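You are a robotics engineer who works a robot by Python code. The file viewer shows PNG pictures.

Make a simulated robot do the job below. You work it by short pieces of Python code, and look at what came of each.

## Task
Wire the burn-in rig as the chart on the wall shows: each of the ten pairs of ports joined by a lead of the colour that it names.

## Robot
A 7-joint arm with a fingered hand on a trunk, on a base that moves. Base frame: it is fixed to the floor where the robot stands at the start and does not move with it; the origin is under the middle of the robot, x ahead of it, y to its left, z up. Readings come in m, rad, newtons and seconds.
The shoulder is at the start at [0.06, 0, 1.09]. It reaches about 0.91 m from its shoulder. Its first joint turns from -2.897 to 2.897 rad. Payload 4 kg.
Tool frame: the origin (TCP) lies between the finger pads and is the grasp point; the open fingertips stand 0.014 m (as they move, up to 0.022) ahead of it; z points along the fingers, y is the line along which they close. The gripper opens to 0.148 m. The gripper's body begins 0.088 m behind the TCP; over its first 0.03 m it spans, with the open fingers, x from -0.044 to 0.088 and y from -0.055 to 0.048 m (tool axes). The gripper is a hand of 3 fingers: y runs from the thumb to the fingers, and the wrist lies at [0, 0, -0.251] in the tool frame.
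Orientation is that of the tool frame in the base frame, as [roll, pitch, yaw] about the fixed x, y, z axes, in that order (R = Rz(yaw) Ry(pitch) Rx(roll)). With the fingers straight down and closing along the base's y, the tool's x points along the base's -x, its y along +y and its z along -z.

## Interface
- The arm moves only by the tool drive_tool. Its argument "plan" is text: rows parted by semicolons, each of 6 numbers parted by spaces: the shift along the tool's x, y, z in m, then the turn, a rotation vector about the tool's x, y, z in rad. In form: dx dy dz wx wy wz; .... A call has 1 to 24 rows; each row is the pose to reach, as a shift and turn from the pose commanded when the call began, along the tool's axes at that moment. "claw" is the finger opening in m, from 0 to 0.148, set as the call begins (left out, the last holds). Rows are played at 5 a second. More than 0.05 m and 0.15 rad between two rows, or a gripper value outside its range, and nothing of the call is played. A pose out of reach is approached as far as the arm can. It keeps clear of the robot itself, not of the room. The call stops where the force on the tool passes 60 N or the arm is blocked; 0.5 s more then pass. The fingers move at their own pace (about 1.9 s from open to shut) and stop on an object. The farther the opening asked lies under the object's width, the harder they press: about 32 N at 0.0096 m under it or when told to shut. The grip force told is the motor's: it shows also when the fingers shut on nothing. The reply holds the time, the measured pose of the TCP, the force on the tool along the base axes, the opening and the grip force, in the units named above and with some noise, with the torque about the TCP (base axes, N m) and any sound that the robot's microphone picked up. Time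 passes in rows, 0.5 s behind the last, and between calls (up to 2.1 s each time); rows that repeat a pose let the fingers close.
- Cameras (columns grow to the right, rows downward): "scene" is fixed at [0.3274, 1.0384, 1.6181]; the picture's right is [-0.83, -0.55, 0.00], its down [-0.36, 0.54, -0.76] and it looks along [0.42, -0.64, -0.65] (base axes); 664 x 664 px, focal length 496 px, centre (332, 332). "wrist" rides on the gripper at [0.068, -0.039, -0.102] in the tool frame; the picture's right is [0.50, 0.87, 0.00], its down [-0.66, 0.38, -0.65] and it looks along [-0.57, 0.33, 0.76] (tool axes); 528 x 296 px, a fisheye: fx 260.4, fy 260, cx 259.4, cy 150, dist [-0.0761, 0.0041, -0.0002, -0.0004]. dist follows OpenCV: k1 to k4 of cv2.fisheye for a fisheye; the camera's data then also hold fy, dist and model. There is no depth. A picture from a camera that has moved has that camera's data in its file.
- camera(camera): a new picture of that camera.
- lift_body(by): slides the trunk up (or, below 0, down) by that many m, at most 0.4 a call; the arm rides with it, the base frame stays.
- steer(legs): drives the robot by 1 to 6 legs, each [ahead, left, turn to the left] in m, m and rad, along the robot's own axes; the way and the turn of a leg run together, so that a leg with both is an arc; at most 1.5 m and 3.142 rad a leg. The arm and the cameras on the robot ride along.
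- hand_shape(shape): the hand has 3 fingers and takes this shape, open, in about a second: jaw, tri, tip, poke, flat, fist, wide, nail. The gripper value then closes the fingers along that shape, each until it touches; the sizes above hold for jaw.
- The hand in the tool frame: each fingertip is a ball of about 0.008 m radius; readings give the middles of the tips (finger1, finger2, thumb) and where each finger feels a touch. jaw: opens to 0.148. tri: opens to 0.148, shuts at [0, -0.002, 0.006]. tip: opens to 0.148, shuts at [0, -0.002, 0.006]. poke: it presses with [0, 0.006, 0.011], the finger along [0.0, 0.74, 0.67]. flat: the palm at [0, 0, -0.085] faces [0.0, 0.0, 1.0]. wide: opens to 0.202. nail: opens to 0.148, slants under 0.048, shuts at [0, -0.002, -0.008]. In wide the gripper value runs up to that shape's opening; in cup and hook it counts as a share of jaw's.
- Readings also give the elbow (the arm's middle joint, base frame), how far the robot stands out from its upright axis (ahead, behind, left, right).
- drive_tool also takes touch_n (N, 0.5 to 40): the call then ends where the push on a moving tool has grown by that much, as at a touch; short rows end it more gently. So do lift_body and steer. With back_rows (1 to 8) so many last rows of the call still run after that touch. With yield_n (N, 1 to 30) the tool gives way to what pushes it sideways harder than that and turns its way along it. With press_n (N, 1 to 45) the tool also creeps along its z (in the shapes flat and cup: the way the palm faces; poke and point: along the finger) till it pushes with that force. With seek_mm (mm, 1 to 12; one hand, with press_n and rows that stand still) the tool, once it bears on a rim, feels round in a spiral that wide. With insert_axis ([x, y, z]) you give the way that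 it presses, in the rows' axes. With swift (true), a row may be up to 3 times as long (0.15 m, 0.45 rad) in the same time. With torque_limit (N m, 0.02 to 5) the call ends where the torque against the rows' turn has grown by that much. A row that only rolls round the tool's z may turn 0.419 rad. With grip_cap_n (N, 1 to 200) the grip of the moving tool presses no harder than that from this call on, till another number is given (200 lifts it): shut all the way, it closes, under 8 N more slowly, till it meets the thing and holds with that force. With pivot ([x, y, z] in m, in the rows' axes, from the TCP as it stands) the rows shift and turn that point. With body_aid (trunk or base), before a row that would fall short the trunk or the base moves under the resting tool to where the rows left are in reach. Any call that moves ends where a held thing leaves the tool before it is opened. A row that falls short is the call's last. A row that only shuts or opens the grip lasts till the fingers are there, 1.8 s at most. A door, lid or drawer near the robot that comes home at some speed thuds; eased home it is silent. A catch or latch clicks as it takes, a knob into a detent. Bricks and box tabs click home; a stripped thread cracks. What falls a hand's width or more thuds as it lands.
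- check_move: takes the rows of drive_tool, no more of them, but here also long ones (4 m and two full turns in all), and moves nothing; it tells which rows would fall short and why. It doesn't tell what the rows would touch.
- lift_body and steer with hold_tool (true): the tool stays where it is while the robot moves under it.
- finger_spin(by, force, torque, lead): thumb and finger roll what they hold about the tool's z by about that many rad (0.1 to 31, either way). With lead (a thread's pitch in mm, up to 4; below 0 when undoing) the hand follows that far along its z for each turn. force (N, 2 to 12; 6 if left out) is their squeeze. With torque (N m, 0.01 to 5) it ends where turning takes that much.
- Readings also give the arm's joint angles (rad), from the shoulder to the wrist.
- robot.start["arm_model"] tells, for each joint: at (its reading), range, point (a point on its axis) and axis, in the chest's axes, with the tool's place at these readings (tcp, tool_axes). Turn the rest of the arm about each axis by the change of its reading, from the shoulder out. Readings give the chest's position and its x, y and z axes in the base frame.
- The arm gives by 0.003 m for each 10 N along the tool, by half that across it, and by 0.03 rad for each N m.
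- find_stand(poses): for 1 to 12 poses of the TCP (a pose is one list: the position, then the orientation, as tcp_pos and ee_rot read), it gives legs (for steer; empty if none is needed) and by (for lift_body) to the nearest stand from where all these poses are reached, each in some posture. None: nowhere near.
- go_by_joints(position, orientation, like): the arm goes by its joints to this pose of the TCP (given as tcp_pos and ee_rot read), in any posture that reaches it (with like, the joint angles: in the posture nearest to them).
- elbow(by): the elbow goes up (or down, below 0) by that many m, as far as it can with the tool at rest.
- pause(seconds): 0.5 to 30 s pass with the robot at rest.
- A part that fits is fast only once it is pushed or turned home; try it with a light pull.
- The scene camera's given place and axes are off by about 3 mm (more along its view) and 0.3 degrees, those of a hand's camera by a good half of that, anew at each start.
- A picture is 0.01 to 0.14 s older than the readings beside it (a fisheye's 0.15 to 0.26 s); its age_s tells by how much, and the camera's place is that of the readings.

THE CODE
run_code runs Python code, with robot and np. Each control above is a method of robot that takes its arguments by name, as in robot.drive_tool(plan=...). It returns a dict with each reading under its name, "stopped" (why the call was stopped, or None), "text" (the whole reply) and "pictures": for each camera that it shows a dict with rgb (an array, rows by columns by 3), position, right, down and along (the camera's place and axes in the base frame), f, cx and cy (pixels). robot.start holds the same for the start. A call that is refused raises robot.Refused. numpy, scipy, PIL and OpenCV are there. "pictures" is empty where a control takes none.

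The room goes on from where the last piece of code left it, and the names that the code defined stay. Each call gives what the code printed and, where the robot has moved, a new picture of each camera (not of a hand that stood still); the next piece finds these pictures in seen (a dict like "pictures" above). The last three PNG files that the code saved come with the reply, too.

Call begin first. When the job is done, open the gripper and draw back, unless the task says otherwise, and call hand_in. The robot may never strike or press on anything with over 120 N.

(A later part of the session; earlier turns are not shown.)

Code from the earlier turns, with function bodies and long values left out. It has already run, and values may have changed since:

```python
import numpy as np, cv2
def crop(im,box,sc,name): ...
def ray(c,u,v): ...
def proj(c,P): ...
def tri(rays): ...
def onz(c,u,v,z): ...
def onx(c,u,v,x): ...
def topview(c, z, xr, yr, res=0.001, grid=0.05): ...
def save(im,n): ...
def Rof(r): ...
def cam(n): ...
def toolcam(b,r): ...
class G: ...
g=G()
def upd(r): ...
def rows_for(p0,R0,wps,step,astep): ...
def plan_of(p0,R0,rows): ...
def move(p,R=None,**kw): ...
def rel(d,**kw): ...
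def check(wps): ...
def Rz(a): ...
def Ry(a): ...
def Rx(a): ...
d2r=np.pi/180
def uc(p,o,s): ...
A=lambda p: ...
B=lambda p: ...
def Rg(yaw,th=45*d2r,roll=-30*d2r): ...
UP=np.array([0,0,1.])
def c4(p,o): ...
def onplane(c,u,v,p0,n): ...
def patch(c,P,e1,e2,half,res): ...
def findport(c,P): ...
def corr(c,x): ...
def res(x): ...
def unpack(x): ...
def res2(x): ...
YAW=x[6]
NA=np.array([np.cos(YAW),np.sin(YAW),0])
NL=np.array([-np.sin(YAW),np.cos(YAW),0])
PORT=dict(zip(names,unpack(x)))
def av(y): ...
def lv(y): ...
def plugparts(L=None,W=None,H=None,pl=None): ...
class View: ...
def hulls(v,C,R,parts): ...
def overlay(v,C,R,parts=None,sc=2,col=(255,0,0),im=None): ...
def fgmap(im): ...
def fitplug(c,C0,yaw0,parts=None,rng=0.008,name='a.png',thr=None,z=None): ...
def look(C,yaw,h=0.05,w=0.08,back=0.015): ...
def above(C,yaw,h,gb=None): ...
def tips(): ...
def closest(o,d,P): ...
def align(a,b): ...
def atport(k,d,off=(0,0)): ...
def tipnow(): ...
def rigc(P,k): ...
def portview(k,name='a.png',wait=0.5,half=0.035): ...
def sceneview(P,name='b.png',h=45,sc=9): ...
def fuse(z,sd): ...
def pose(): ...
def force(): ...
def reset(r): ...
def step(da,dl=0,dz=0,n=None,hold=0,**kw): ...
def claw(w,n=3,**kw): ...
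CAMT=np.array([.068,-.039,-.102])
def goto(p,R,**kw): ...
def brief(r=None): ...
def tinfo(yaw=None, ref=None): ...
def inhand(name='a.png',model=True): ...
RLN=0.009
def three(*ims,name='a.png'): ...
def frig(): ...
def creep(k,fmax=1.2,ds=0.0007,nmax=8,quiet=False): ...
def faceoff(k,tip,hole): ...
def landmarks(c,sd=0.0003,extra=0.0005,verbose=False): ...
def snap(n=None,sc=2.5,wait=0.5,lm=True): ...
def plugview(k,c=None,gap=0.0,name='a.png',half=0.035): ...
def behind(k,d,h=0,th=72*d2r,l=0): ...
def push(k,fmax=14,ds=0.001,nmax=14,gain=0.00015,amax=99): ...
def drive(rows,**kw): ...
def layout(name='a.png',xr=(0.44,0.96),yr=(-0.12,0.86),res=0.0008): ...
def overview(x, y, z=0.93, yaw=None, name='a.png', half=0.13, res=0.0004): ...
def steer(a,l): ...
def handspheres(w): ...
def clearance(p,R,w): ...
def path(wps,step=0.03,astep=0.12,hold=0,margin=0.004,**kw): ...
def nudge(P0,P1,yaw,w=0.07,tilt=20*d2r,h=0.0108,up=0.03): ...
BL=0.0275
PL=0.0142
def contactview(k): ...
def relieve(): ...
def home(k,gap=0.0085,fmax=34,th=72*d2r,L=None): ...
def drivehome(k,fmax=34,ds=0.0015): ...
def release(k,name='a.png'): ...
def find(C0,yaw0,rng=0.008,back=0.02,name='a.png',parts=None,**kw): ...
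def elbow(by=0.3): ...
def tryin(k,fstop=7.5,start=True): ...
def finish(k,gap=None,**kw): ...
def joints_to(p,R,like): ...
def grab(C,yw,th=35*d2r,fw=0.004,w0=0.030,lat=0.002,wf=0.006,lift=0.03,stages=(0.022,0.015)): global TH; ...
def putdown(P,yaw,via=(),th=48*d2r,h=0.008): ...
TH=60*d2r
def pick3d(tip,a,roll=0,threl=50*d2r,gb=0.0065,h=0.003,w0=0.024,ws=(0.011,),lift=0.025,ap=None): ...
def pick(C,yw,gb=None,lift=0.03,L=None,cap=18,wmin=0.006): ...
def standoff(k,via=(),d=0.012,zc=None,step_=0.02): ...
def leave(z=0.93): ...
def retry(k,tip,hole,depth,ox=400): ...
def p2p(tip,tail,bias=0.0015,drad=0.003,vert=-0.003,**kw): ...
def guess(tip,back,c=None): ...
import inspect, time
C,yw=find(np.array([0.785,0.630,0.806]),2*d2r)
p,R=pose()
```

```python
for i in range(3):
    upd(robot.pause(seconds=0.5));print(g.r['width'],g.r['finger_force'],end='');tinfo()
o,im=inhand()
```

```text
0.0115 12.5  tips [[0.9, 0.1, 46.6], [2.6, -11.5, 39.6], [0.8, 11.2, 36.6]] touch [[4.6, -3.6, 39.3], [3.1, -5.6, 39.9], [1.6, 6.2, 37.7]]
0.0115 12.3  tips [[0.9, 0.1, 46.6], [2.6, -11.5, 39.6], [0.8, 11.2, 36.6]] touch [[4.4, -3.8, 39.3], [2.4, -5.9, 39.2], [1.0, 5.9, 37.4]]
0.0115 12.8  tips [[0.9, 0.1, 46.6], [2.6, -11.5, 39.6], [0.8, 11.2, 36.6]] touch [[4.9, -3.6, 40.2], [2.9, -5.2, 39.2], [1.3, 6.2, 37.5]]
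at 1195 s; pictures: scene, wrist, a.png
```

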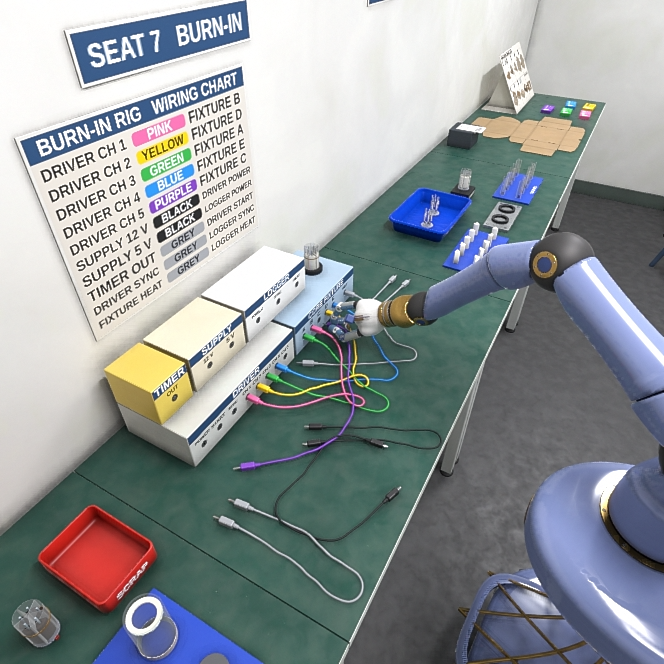

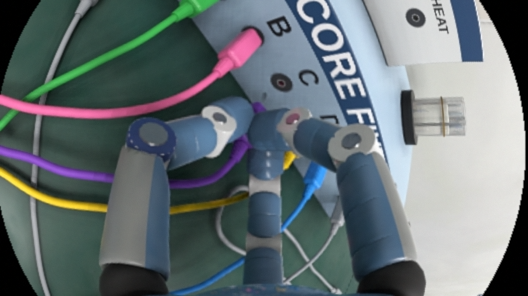

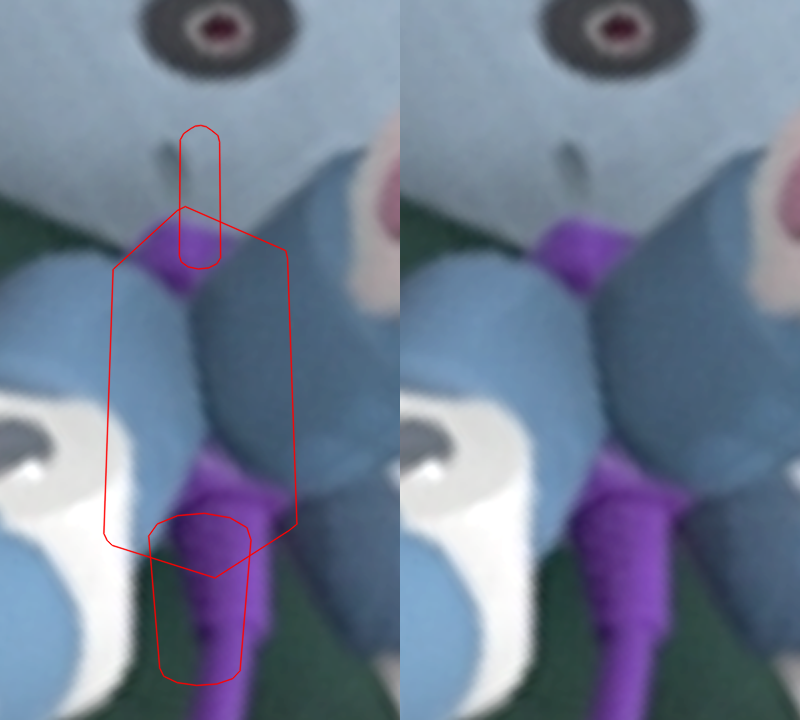

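```python
p2p((169,143),(233,632))
if finish('C',fstop=6.5): leave()
```

```text
res [ 0.78 -0.82 -0.68 -1.45] tip moved [ 0.9  0.7 -4. ] pitch -6.5 yaw 2.9
-1.8 [-0.3 -0.2 -0.5]; -0.7 [-0.2  0.4 -0.4]; 0.2 [0.  0.5 0.2]; 1.3 [ 0.  -0.2 -0.3]; 2.0 [-0.8  0.3 -0.1]; 2.6 [-1.7  0.1 -0.1]; 3.4 [-2.2 -0.2  0.8]; 4.7 [-1.9  0.6  0.6]; 5.7 [-0.3  0.9  0.7]; stopped in row 1: the held thing left the tool; the commanded pose is now the measured one
stop 5.666483159390603
tip in port frame (a,l,z) mm [ 5.3217 -0.1111  1.1766] F [-0.45  0.18  0.91]
at 1207 s; pictures: scene, wrist, a.png
```

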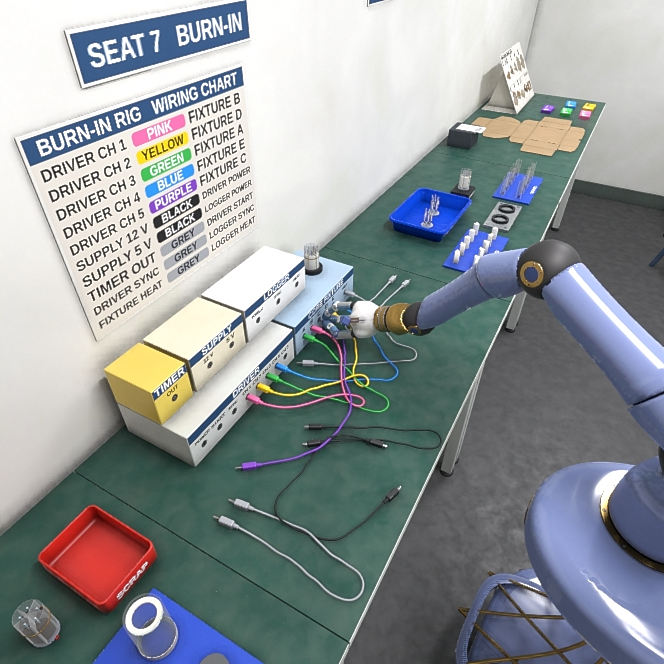

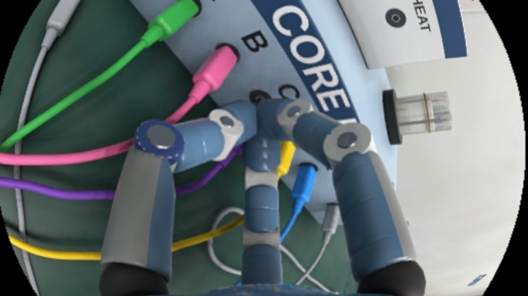

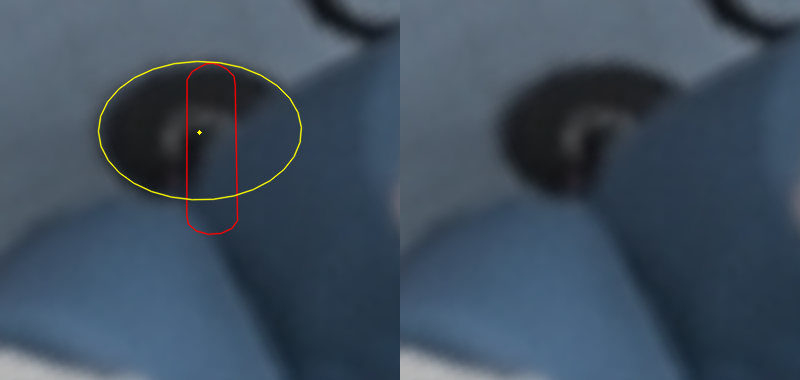

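```python
reset(g.r)
p,R=pose();path([(p-0.02*NA+0.02*UP,R),(p-0.04*NA+0.04*UP,Rg(YAW,50*d2r))],claw=0.07,grip_cap_n=200)
c1=snap(wait=0.7)
v=View(c1,np.array([0.85,0.245,0.81]),0.06,400,up=NA);save(cv2.resize(v.im,None,fx=2,fy=2,interpolation=cv2.INTER_CUBIC),'a.png')
```

```text
at 1210 s; pictures: scene, wrist, a.png
```

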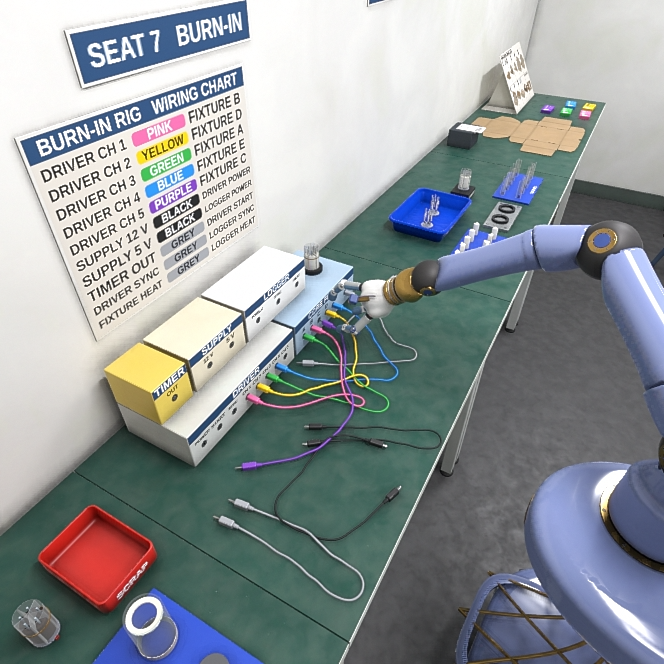

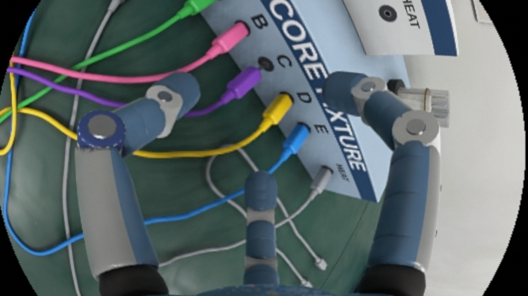

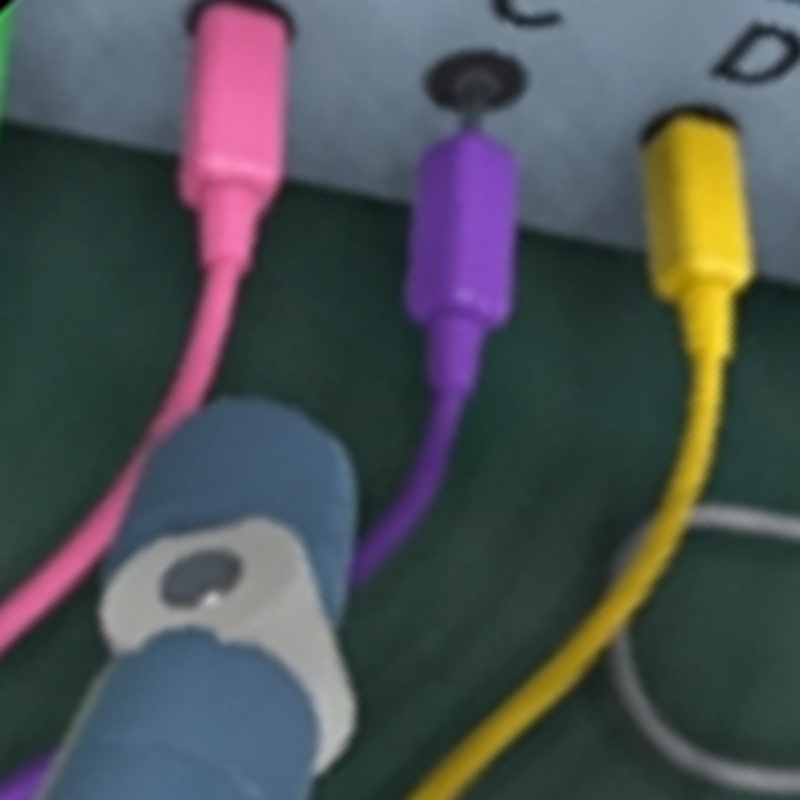

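```python
v1=v
steer(0.04,-0.12)
elbow(0.2)
R2=Rg(YAW+0*d2r,40*d2r,-65*d2r);p2=PORT['C']-0.065*NA+0.045*UP
print(check([(p2,R2)]))
move(p2,R2,claw=0.10);c2=snap(wait=0.7)
v2=View(c2,np.array([0.865,0.245,0.825]),0.04,400,up=NA);v1=View(c1,np.array([0.865,0.245,0.825]),0.04,400,up=NA)
save(np.hstack([cv2.resize(x.im,None,fx=1.5,fy=1.5,interpolation=cv2.INTER_CUBIC) for x in(v1,v2)]),'a.png');print(c1['position'],c2['position'],g.r['joint angles'])
```

```text
base [0.1045, 0.3106, 0.005] None
elbow [0.3863, 0.1174, 1.2234] [0.775, 0.983, 0.616, 1.452, -0.033, 0.052, 0.405] None
every row is in reach
fingertips at the last pose, as now bent (base frame): [[0.856, 0.265, 0.898], [0.836, 0.197, 0.877], [0.799, 0.255, 0.85]]
[0.7593 0.3048 0.9857] [0.7509 0.3126 0.9528] [0.372, 0.792, 0.295, 1.604, -0.182, 0.091, 0.307]
at 1216 s; pictures: scene, wrist, a.png
```

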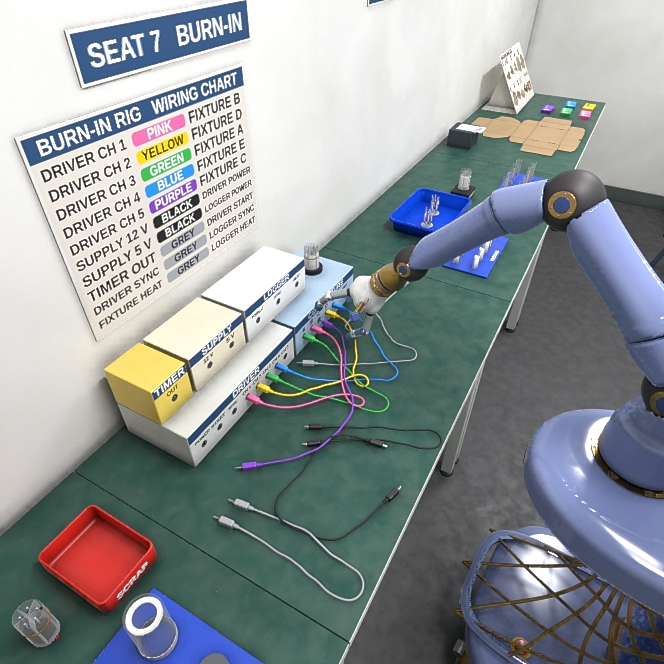

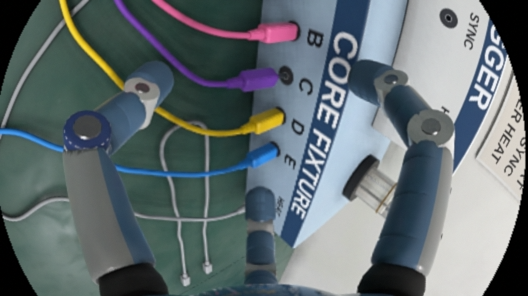

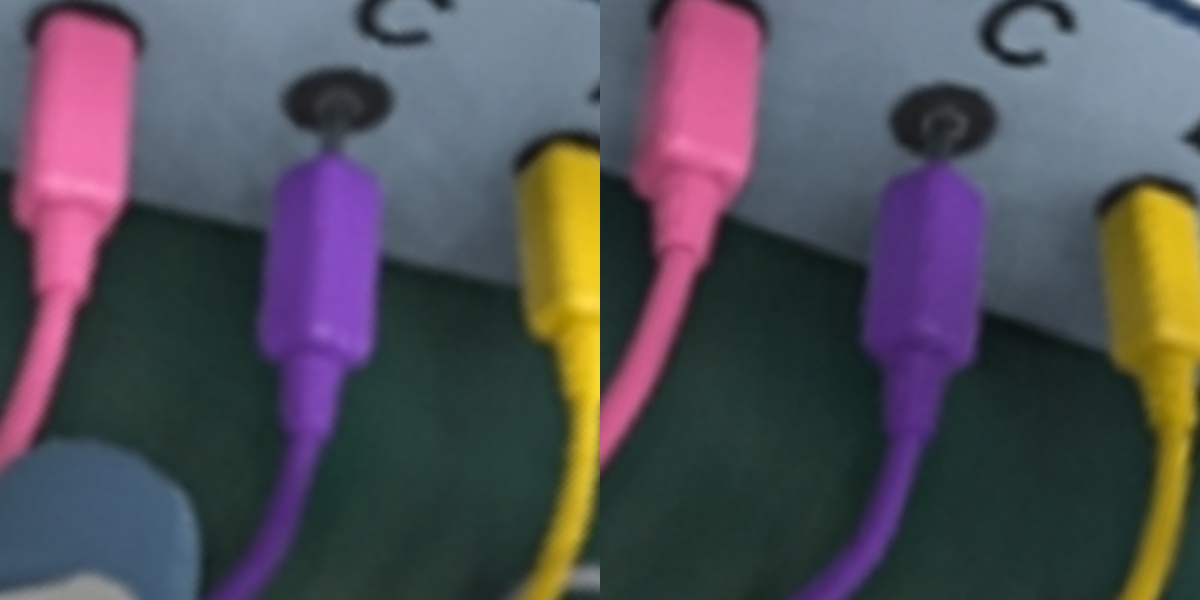

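```python
move(p2-0.115*NL+0.01*UP,Rg(YAW,48*d2r,-30*d2r),claw=0.148);c3=snap(wait=0.7)
v3=View(c3,np.array([0.865,0.245,0.825]),0.04,400,up=NA)
save(np.hstack([cv2.resize(x.im,None,fx=1.5,fy=1.5,interpolation=cv2.INTER_CUBIC) for x in(v2,v3)]),'a.png'); print(c3['position'],g.r['joint angles'])
```

```text
[0.7786 0.19   0.9858] [0.787, 0.927, 0.597, 1.536, -0.005, 0.051, 0.396]
at 1218 s; pictures: scene, wrist, a.png
```

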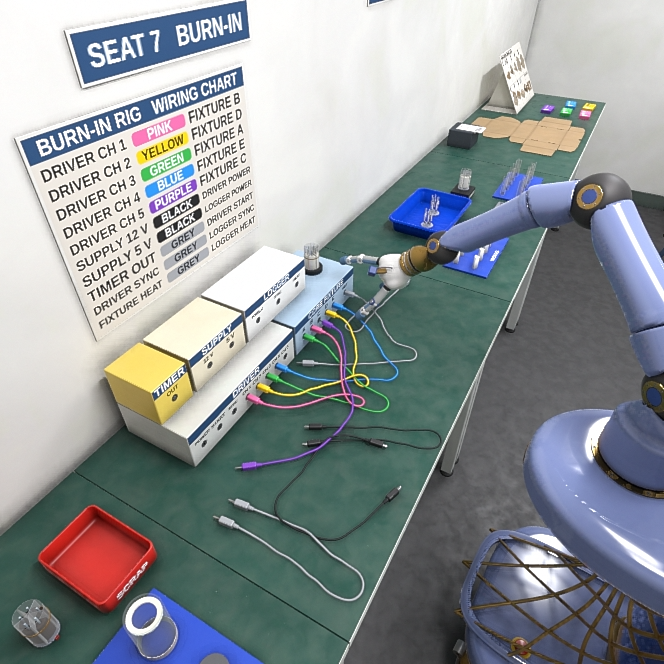

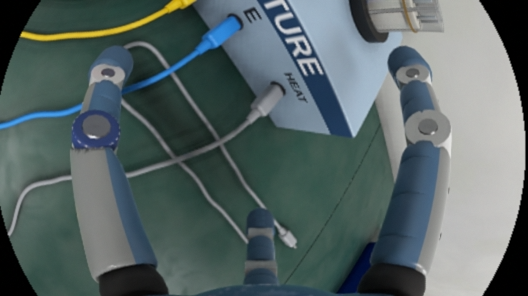

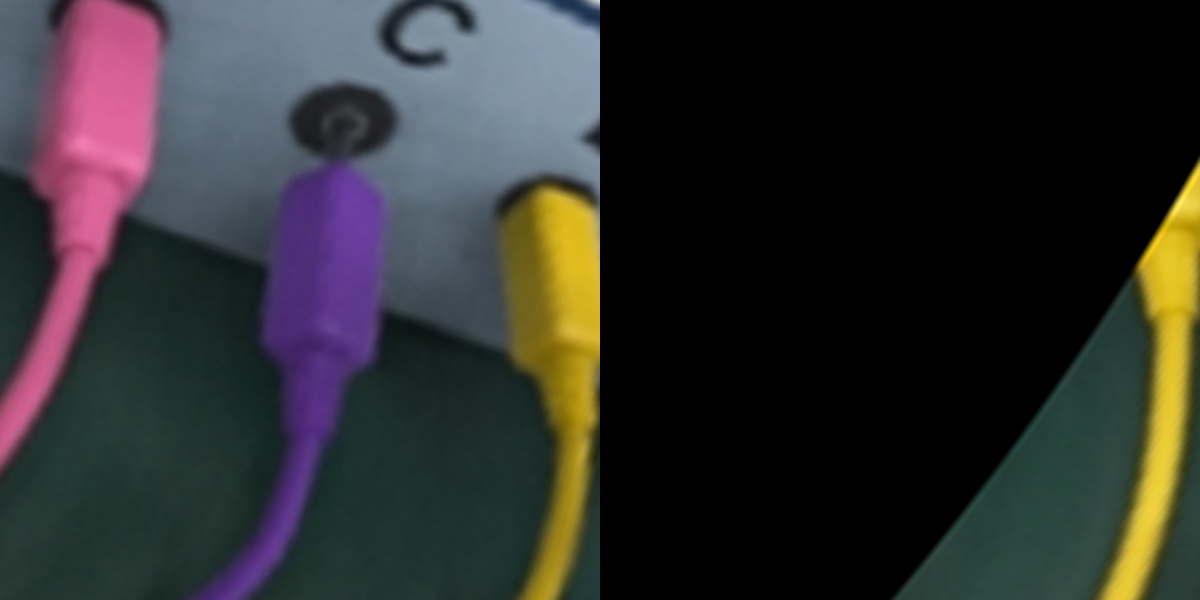

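```python
R3=Rg(YAW,50*d2r,25*d2r);pc=np.array([0.79,0.185,1.0]);p3=pc-R3@CAMT;print(p3)
move(p3,R3,claw=0.148);c3=snap(wait=0.7)
v3=View(c3,np.array([0.865,0.245,0.825]),0.04,400,up=NA)
save(np.hstack([cv2.resize(x.im,None,fx=1.5,fy=1.5,interpolation=cv2.INTER_CUBIC) for x in(v2,v3)]),'a.png');print(c3['position'],g.r['joint angles'])
```

```text
[0.8183 0.1805 0.8746]
Traceback (most recent call last):
  File "code120", line 2, in <module>
    move(p3,R3,claw=0.148);c3=snap(wait=0.7)
    ~~~~^^^^^^^^^^^^^^^^^^
  File "code7", line 35, in move
    def move(p,R=None,**kw): return path([(p,R)],**kw)
                                    ~~~~^^^^^^^^^^^^^^
  File "code52", line 26, in path
    if d<min(margin,c0[k]-0.0015): raise Exception('clearance %s %.4f at %s w %.3f'%(k,d,p,w))
                                   ^^^^^^^^^^^^^^^^^^^^^^^^^^^^^^^^^^^^^^^^^^^^^^^^^^^^^^^^^^^
Exception: clearance bench 0.0025 at [0.8202 0.174  0.8762] w 0.148
at 1218 s; pictures: none, as the robot has not moved
```

```python
pc=np.array([0.79,0.185,1.035]);p3=pc-R3@CAMT
path([(pose()[0]+[0,0,0.02],None),(p3,R3)],claw=0.148);c3=snap(wait=0.7)
v3=View(c3,np.array([0.865,0.245,0.825]),0.04,400,up=NA)
save(np.hstack([cv2.resize(x.im,None,fx=1.5,fy=1.5,interpolation=cv2.INTER_CUBIC) for x in(v2,v3)]),'a.png');print(c3['position'],g.r['joint angles'])
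```

```text
[0.7893 0.1843 1.0349] [0.794, 0.843, 0.679, 1.716, 0.508, -0.098, 0.904]
at 1221 s; pictures: scene, wrist, a.png
```

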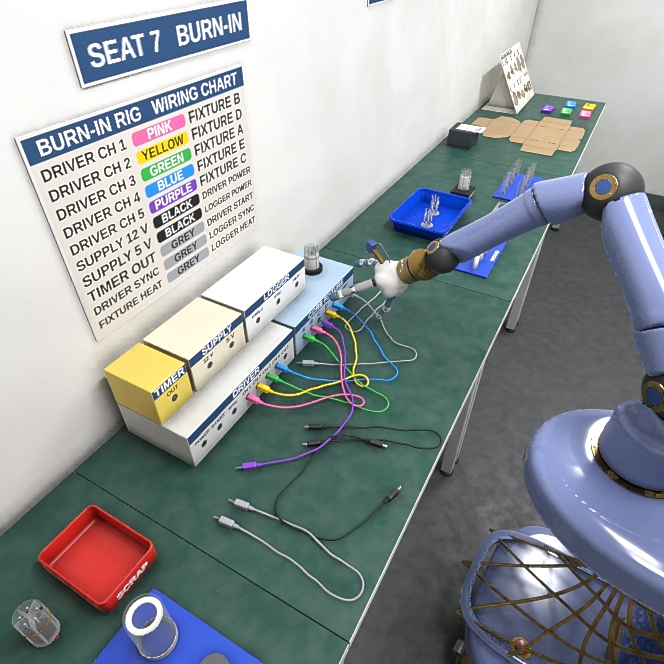

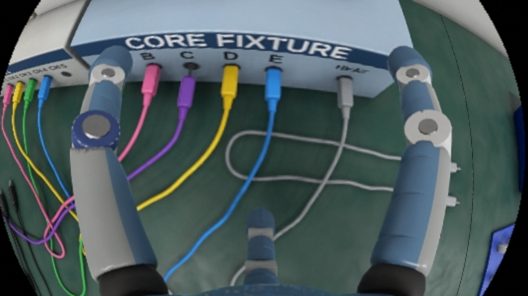

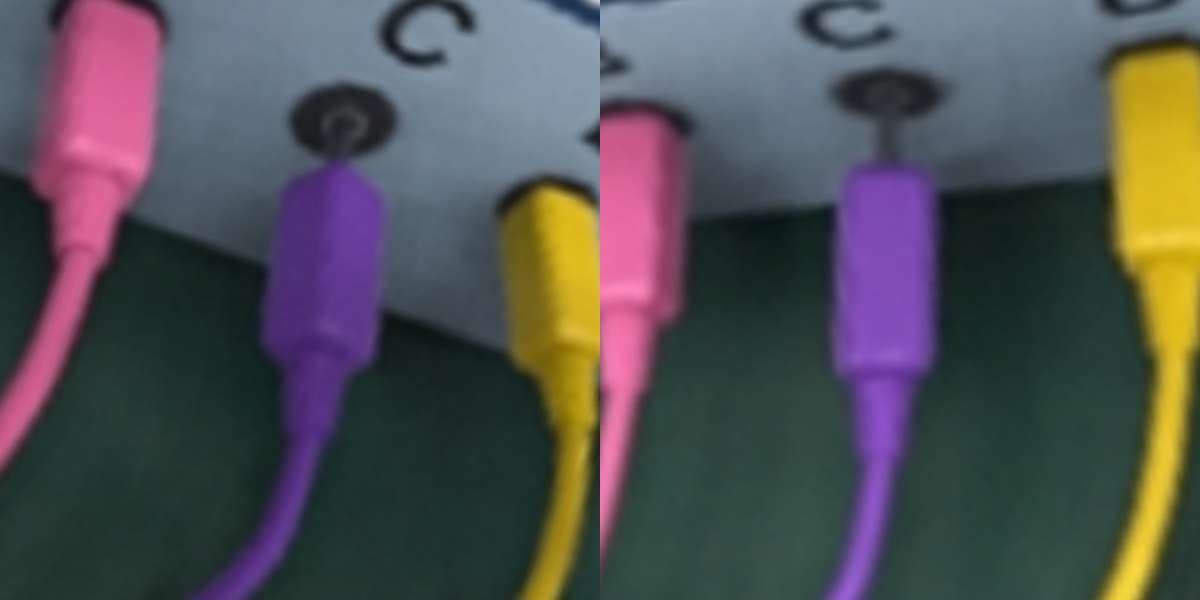

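```python
def vr(v,x,y,s=1.5): return v.ray((x+.5)/s-.5,(y+.5)/s-.5)
def anch(v,hole,pt,k='C'):
    o,d=vr(v,*hole);q=PORT[k]-o;e=q-d*(q@d);o2,d2=vr(v,*pt);return o2+e,d2
T,er=tri([anch(v1,(338,105),(307,432)),anch(v2,(343,123),(310,432)),anch(v3,(288,96),(281,457))])
print(rigc(T,'C'),np.array(er)*1000,np.linalg.norm(T-PORT['C']),BL+PL+RLN)
T2,er=tri([anch(v1,(338,105),(317,348)),anch(v2,(343,123),(320,348)),anch(v3,(288,96),(285,372))])
print(rigc(T2,'C'),np.array(er)*1000)
```

```text
[-47.9665   2.354   -5.5563] [0.3846 0.1852 0.2016] 0.048344618872994884 0.0507
[-36.77     1.6558  -3.9669] [0.379  0.2544 0.6237]
at 1221 s; pictures: none, as the robot has not moved
```

```python
p,R=pose();move(p-0.06*NA+0.02*UP,R,claw=0.03)
d0=0.0455;p1,R1=behind('C',d0,-0.0045,l=0.002)
joints_to(p1-0.05*NA+0.07*UP,R1,[0,0.8,0,2.0,0,-0.7,1.1])
path([(p1+0.035*UP-0.004*NA,R1)],claw=0.021,step=0.015);snap()
goto(p1+0.016*UP-0.001*NA,R1,step=0.006);snap()
r=move(p1,R1,step=0.002,touch_n=2,margin=0.002);brief();g.yaw=YAW;tinfo()
c=snap();v=View(c,PORT['C']-0.03*NA,0.04,400,up=NA);save(cv2.resize(v.im,None,fx=1.5,fy=1.5,interpolation=cv2.INTER_CUBIC),'a.png')
```

```text
joints [0.283, 0.789, 0.066, 2.039, -0.344, -0.942, 1.114] elbow [0.4166, 0.2394, 1.2731] None
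t 1228.8 p [0.8393, 0.2438, 0.833] cp [0.8398 0.2436 0.8315] F [ 1.1 -0.4  1.8] w 0.0203 gf 0.0 stop 
  tips [[12.0, 0.1, 47.0], [2.8, -14.8, 21.9], [2.7, 16.8, 21.0]] touch []
at 1229 s; pictures: scene, wrist, a.png
```

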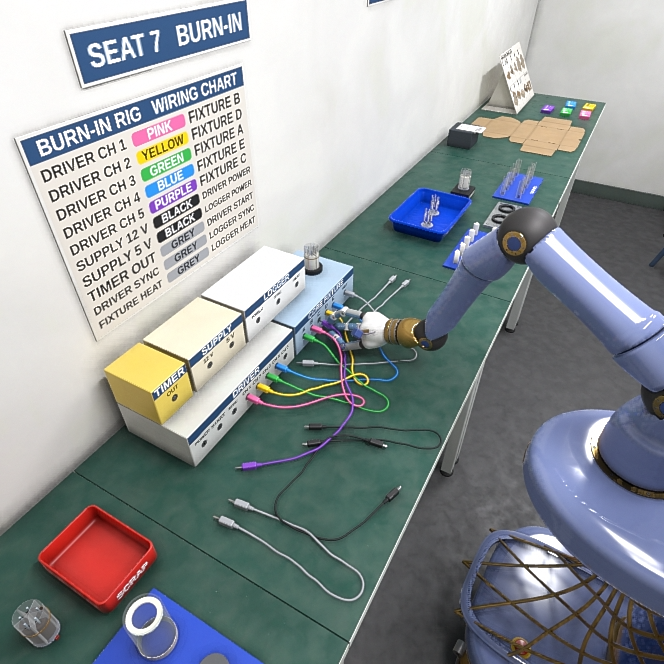

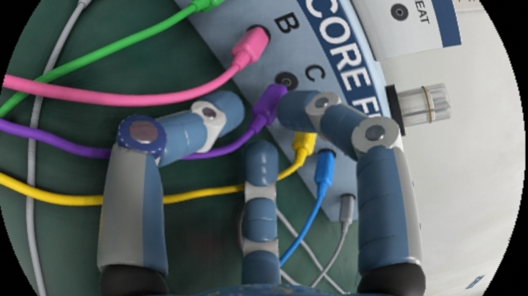

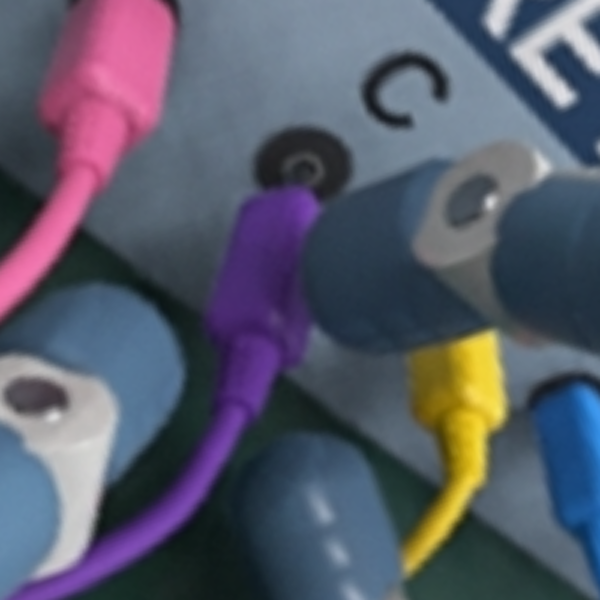

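```python
step(0,0,0.001,n=2,hold=1)
claw(0.0,7,grip_cap_n=10);print('F',frig().round(1),'w',g.r['width'],end='');tinfo()
p2_,_=behind('C',0.045,-0.0005,l=0.0005)
move(p2_,R1,step=0.001,hold=2,margin=None);print(frig().round(1))
claw(0.0,3,grip_cap_n=22);print('F',frig().round(1),'w',g.r['width'],end='');tinfo()
g.used.add('C')
if drivehome('C'): release('C');leave()
```

```text
F [-1.2 -0.1  0.7] w 0.0028  tips [[9.0, -0.8, 42.2], [4.5, -9.1, 26.0], [3.6, 8.6, 26.4]] touch [[11.8, 2.0, 36.2], [5.2, -2.5, 29.1], [5.1, 3.4, 28.4]]
[-1.3  0.1  0.4]
F [-1.  -0.4  1. ] w 0.0027  tips [[8.1, -0.8, 42.8], [4.6, -8.1, 30.4], [4.1, 7.5, 29.5]] touch [[13.1, 2.3, 38.4], [7.3, -3.5, 30.1], [5.3, 2.0, 30.6]]
0.0 [-4. -1.  2.] ; 1.5 [-4. -1.  2.] ; 3.0 [-4. -2.  2.] ; 3.8 [-6. -2.  1.] ; 4.7 [-8. -1.  2.] ; 5.6 [-9. -1.  2.] ; 6.2 [-12.  -1.   2.] ; 7.4 [-13.  -1.   1.] ; 9.9 [-10.  -2.   2.] snap; 10.3 [-13.  -1.   2.] ; 10.6 [-16.  -0.   4.] ; 11.5 [-18.  -1.   3.] ; 11.7 [-22.  -1.   3.] ; 
SNAP None
j [0.293, 0.609, 0.08, 2.072, -0.417, -0.649, 1.206]
at 1255 s; pictures: scene, wrist, a.png
```

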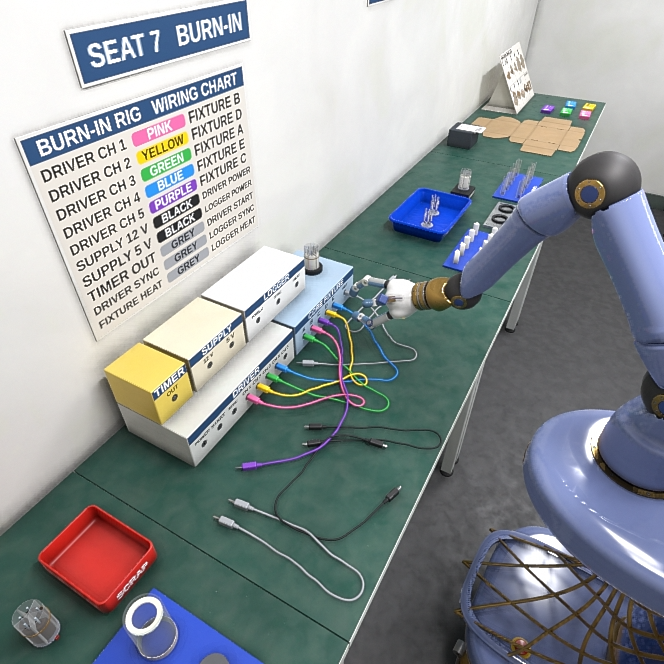

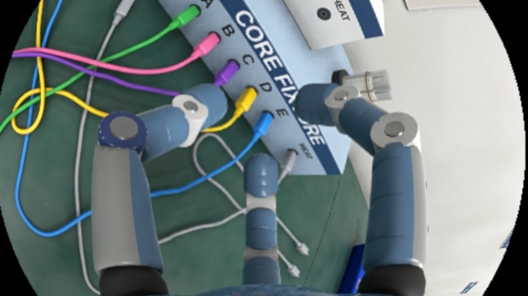

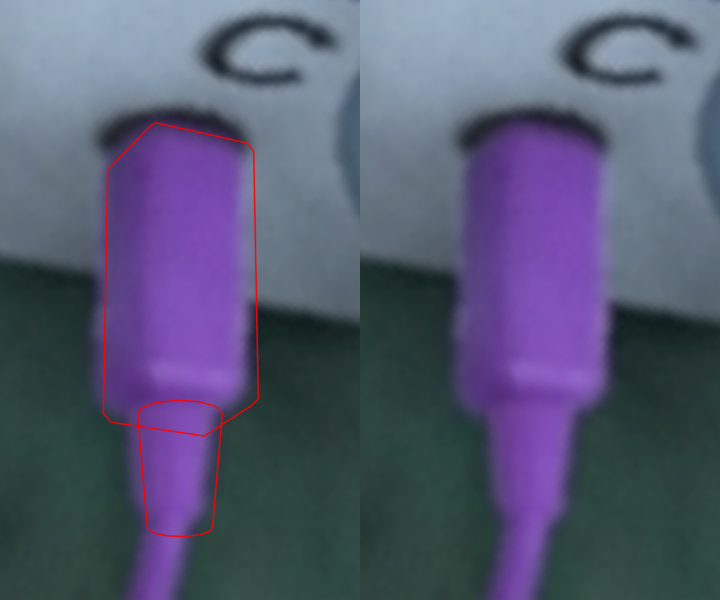

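```python
layout('b.png')
C,yw=find(np.array([0.843,0.365,0.806]),30*d2r)
```

```text
plug [0.8395 0.3639 0.8058] yaw 30.1 shift mm [-3.5495 -1.1476] score 0.86
joints [0.375, 0.895, 0.321, 1.73, -1.014, -0.497, 1.391] elbow [0.433, 0.2193, 1.2473]
at 1259 s; pictures: scene, wrist, b.png, a.png
```

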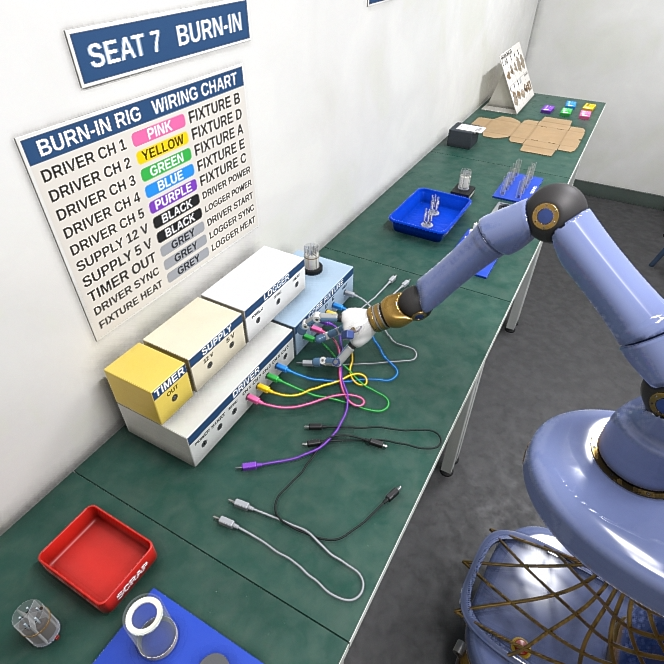

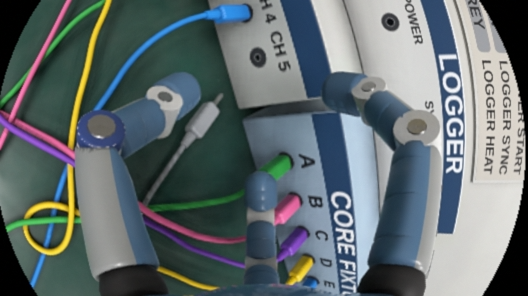

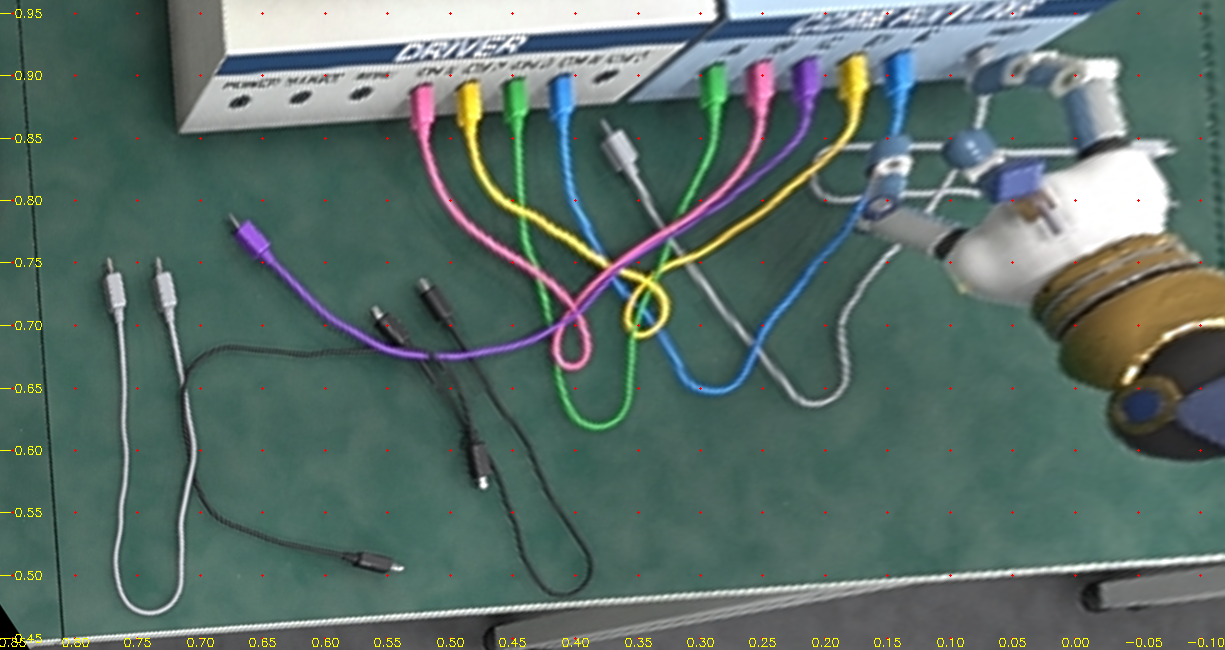

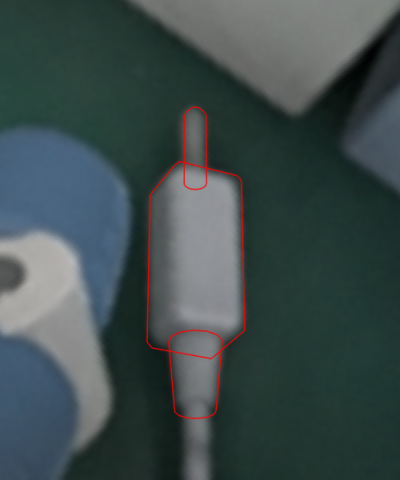

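```python
pick(C+0.0003*av(yw),yw)
p,R=pose();Rm=Rg(15*d2r,TH)
path([([0.84,0.345,0.89],R),([0.85,0.31,0.93],Rm)],step=0.008);brief();tinfo()
path([([0.885,0.27,0.965],Rg(10*d2r,TH))],step=0.008);brief();tinfo()
sceneview(np.array([0.80,0.27,0.85]),h=70,sc=6)
standoff('LHEAT',zc=0.955,step_=0.01)
```

```text
STOPPED stopped in row 7: the force on the tool changed by as much as was aske
F [-0.8  0.1  1.3]  tips [[8.9, 0.5, 26.1], [2.2, -12.7, 12.9], [1.6, 12.3, 9.1]] touch [None, [2.2, -6.1, 11.7], [2.1, 6.0, 10.4]]
F [-0.3 -0.3  3.2] w 0.0078 gf 18.1  tips [[3.2, 0.3, 19.4], [4.5, -11.8, 13.3], [2.8, 9.0, 9.1]] touch [[8.9, -4.4, 13.2], [3.3, -6.6, 13.2], [2.6, 5.2, 9.6]]
t 1272.9 p [0.8318, 0.3614, 0.8468] cp [0.8328 0.3603 0.8468] F [-0.3 -0.1 -0.7] w 0.0067 gf 12.1 stop 
t 1276.0 p [0.8504, 0.3106, 0.9305] cp [0.8501 0.3102 0.9302] F [ 0.3 -0.1  0. ] w 0.0065 gf 12.6 stop 
  tips [[1.9, -0.6, 131.0], [1.4, -13.0, 125.8], [5.1, 7.9, 122.5]] touch [[6.2, -4.3, 125.7], [2.7, -7.3, 125.8], [3.9, 3.6, 123.4]]
t 1278.0 p [0.8823, 0.2674, 0.9626] cp [0.8842 0.2693 0.9642] F [ 0.1 -0.2 -0.9] w 0.0059 gf 12.7 stop 
  tips [[1.7, 0.2, 165.8], [0.7, -12.7, 161.2], [5.7, 7.5, 156.5]] touch [[3.5, -4.3, 158.8], [1.6, -8.1, 159.5], [4.0, 3.6, 156.7]]
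t 1279.8 p [0.8796, 0.2494, 0.9497] cp [0.8795 0.2484 0.9495] F [-0.4  0.5  0.3] w 0.0056 gf 12.5 stop 
Traceback (most recent call last):
  File "code126", line 6, in <module>
    standoff('LHEAT',zc=0.955,step_=0.01)
    ~~~~~~~~^^^^^^^^^^^^^^^^^^^^^^^^^^^^^
  File "code94", line 19, in standoff
    if g.r['stopped'] or g.r['width']<0.006: brief();raise Exception('lost')
                                                     ^^^^^^^^^^^^^^^^^^^^^^^
Exception: lost
at 1280 s; pictures: scene, wrist, b.png
```

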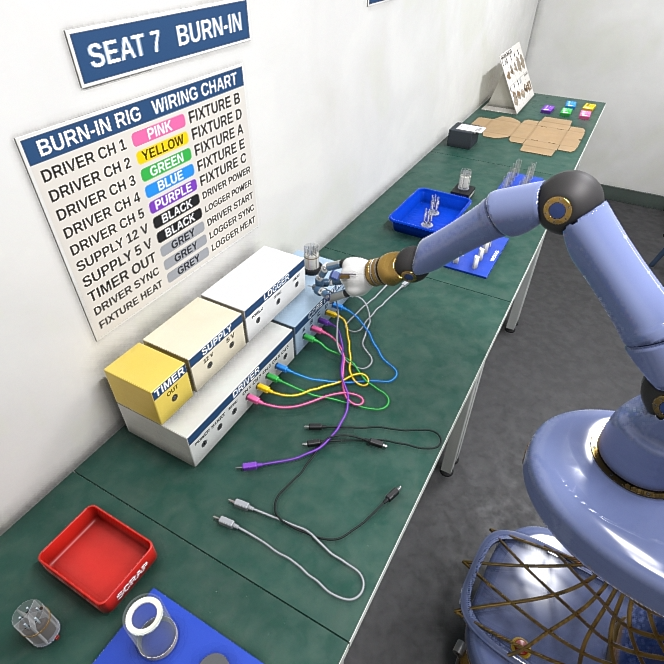

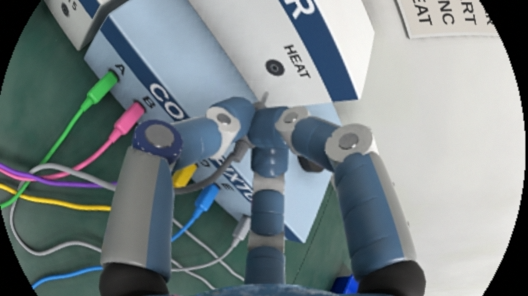

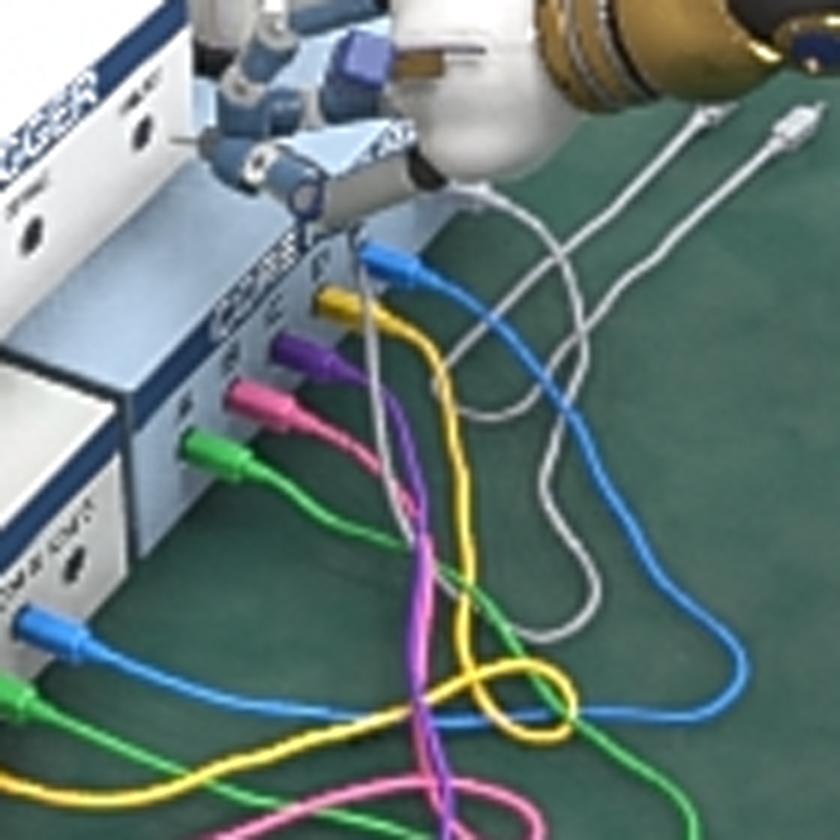

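```python
g.yaw=YAW
o,im=inhand();brief();tinfo()
upd(robot.pause(seconds=1));brief();tinfo()
```

```text
t 1280.3 p [0.8794, 0.2493, 0.95] cp [0.8792 0.2492 0.9487] F [-0.54  0.08  0.17] w 0.0056 gf 12.3 stop 
  tips [[1.2, 1.2, 148.6], [5.0, -11.7, 145.8], [2.8, 9.0, 141.0]] touch [[4.2, 0.4, 144.1], [3.6, -7.4, 143.7], [1.9, 4.6, 140.6]]
t 1281.3 p [0.8795, 0.2493, 0.95] cp [0.8792 0.2492 0.9487] F [-0.05  0.29 -0.06] w 0.006 gf 12.9 stop 
  tips [[1.2, 1.2, 148.6], [5.0, -11.7, 145.8], [2.8, 9.0, 141.0]] touch [[3.6, 0.4, 143.9], [3.9, -7.2, 144.0], [2.1, 4.7, 141.1]]
at 1281 s; pictures: scene, wrist, a.png
```

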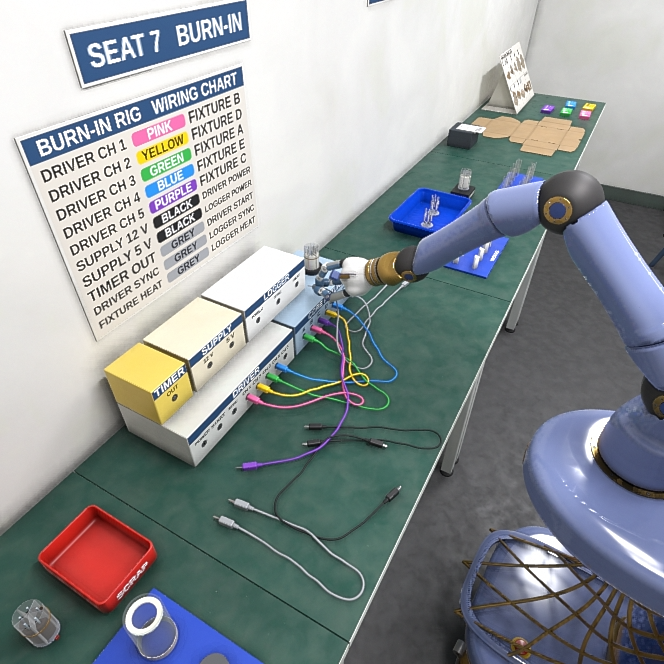

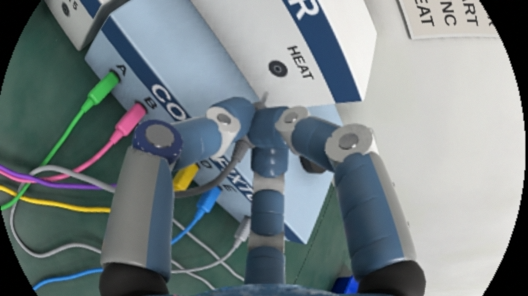

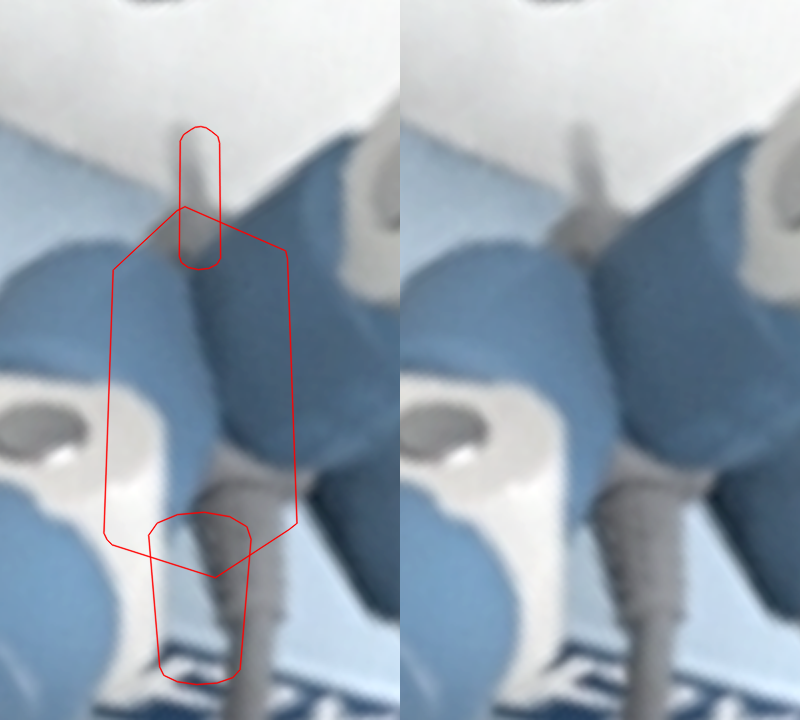

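```python
p2p((180,122),(250,617),vert=-0.004)
goto(*atport('LHEAT',0.012),step=0.004,astep=0.04);o,im=inhand();brief();tinfo();print(g.r['joint angles'])
```

```text
res [ 0.58 -1.26  0.58 -1.09] tip moved [ 1.7  1.1 -1.6] pitch -5.1 yaw 3.9
t 1283.4 p [0.8982, 0.2508, 0.9373] cp [0.8986 0.2519 0.9355] F [ 0.13 -0.05 -0.12] w 0.0053 gf 13.4 stop 
  tips [[1.3, 0.1, 136.7], [4.0, -11.4, 131.4], [3.1, 6.3, 129.2]] touch [None, [7.8, -8.1, 128.4], [4.6, 3.0, 128.6]]
[0.103, 0.831, -0.028, 1.599, -0.295, -0.442, 1.281]
at 1283 s; pictures: scene, wrist, a.png
```

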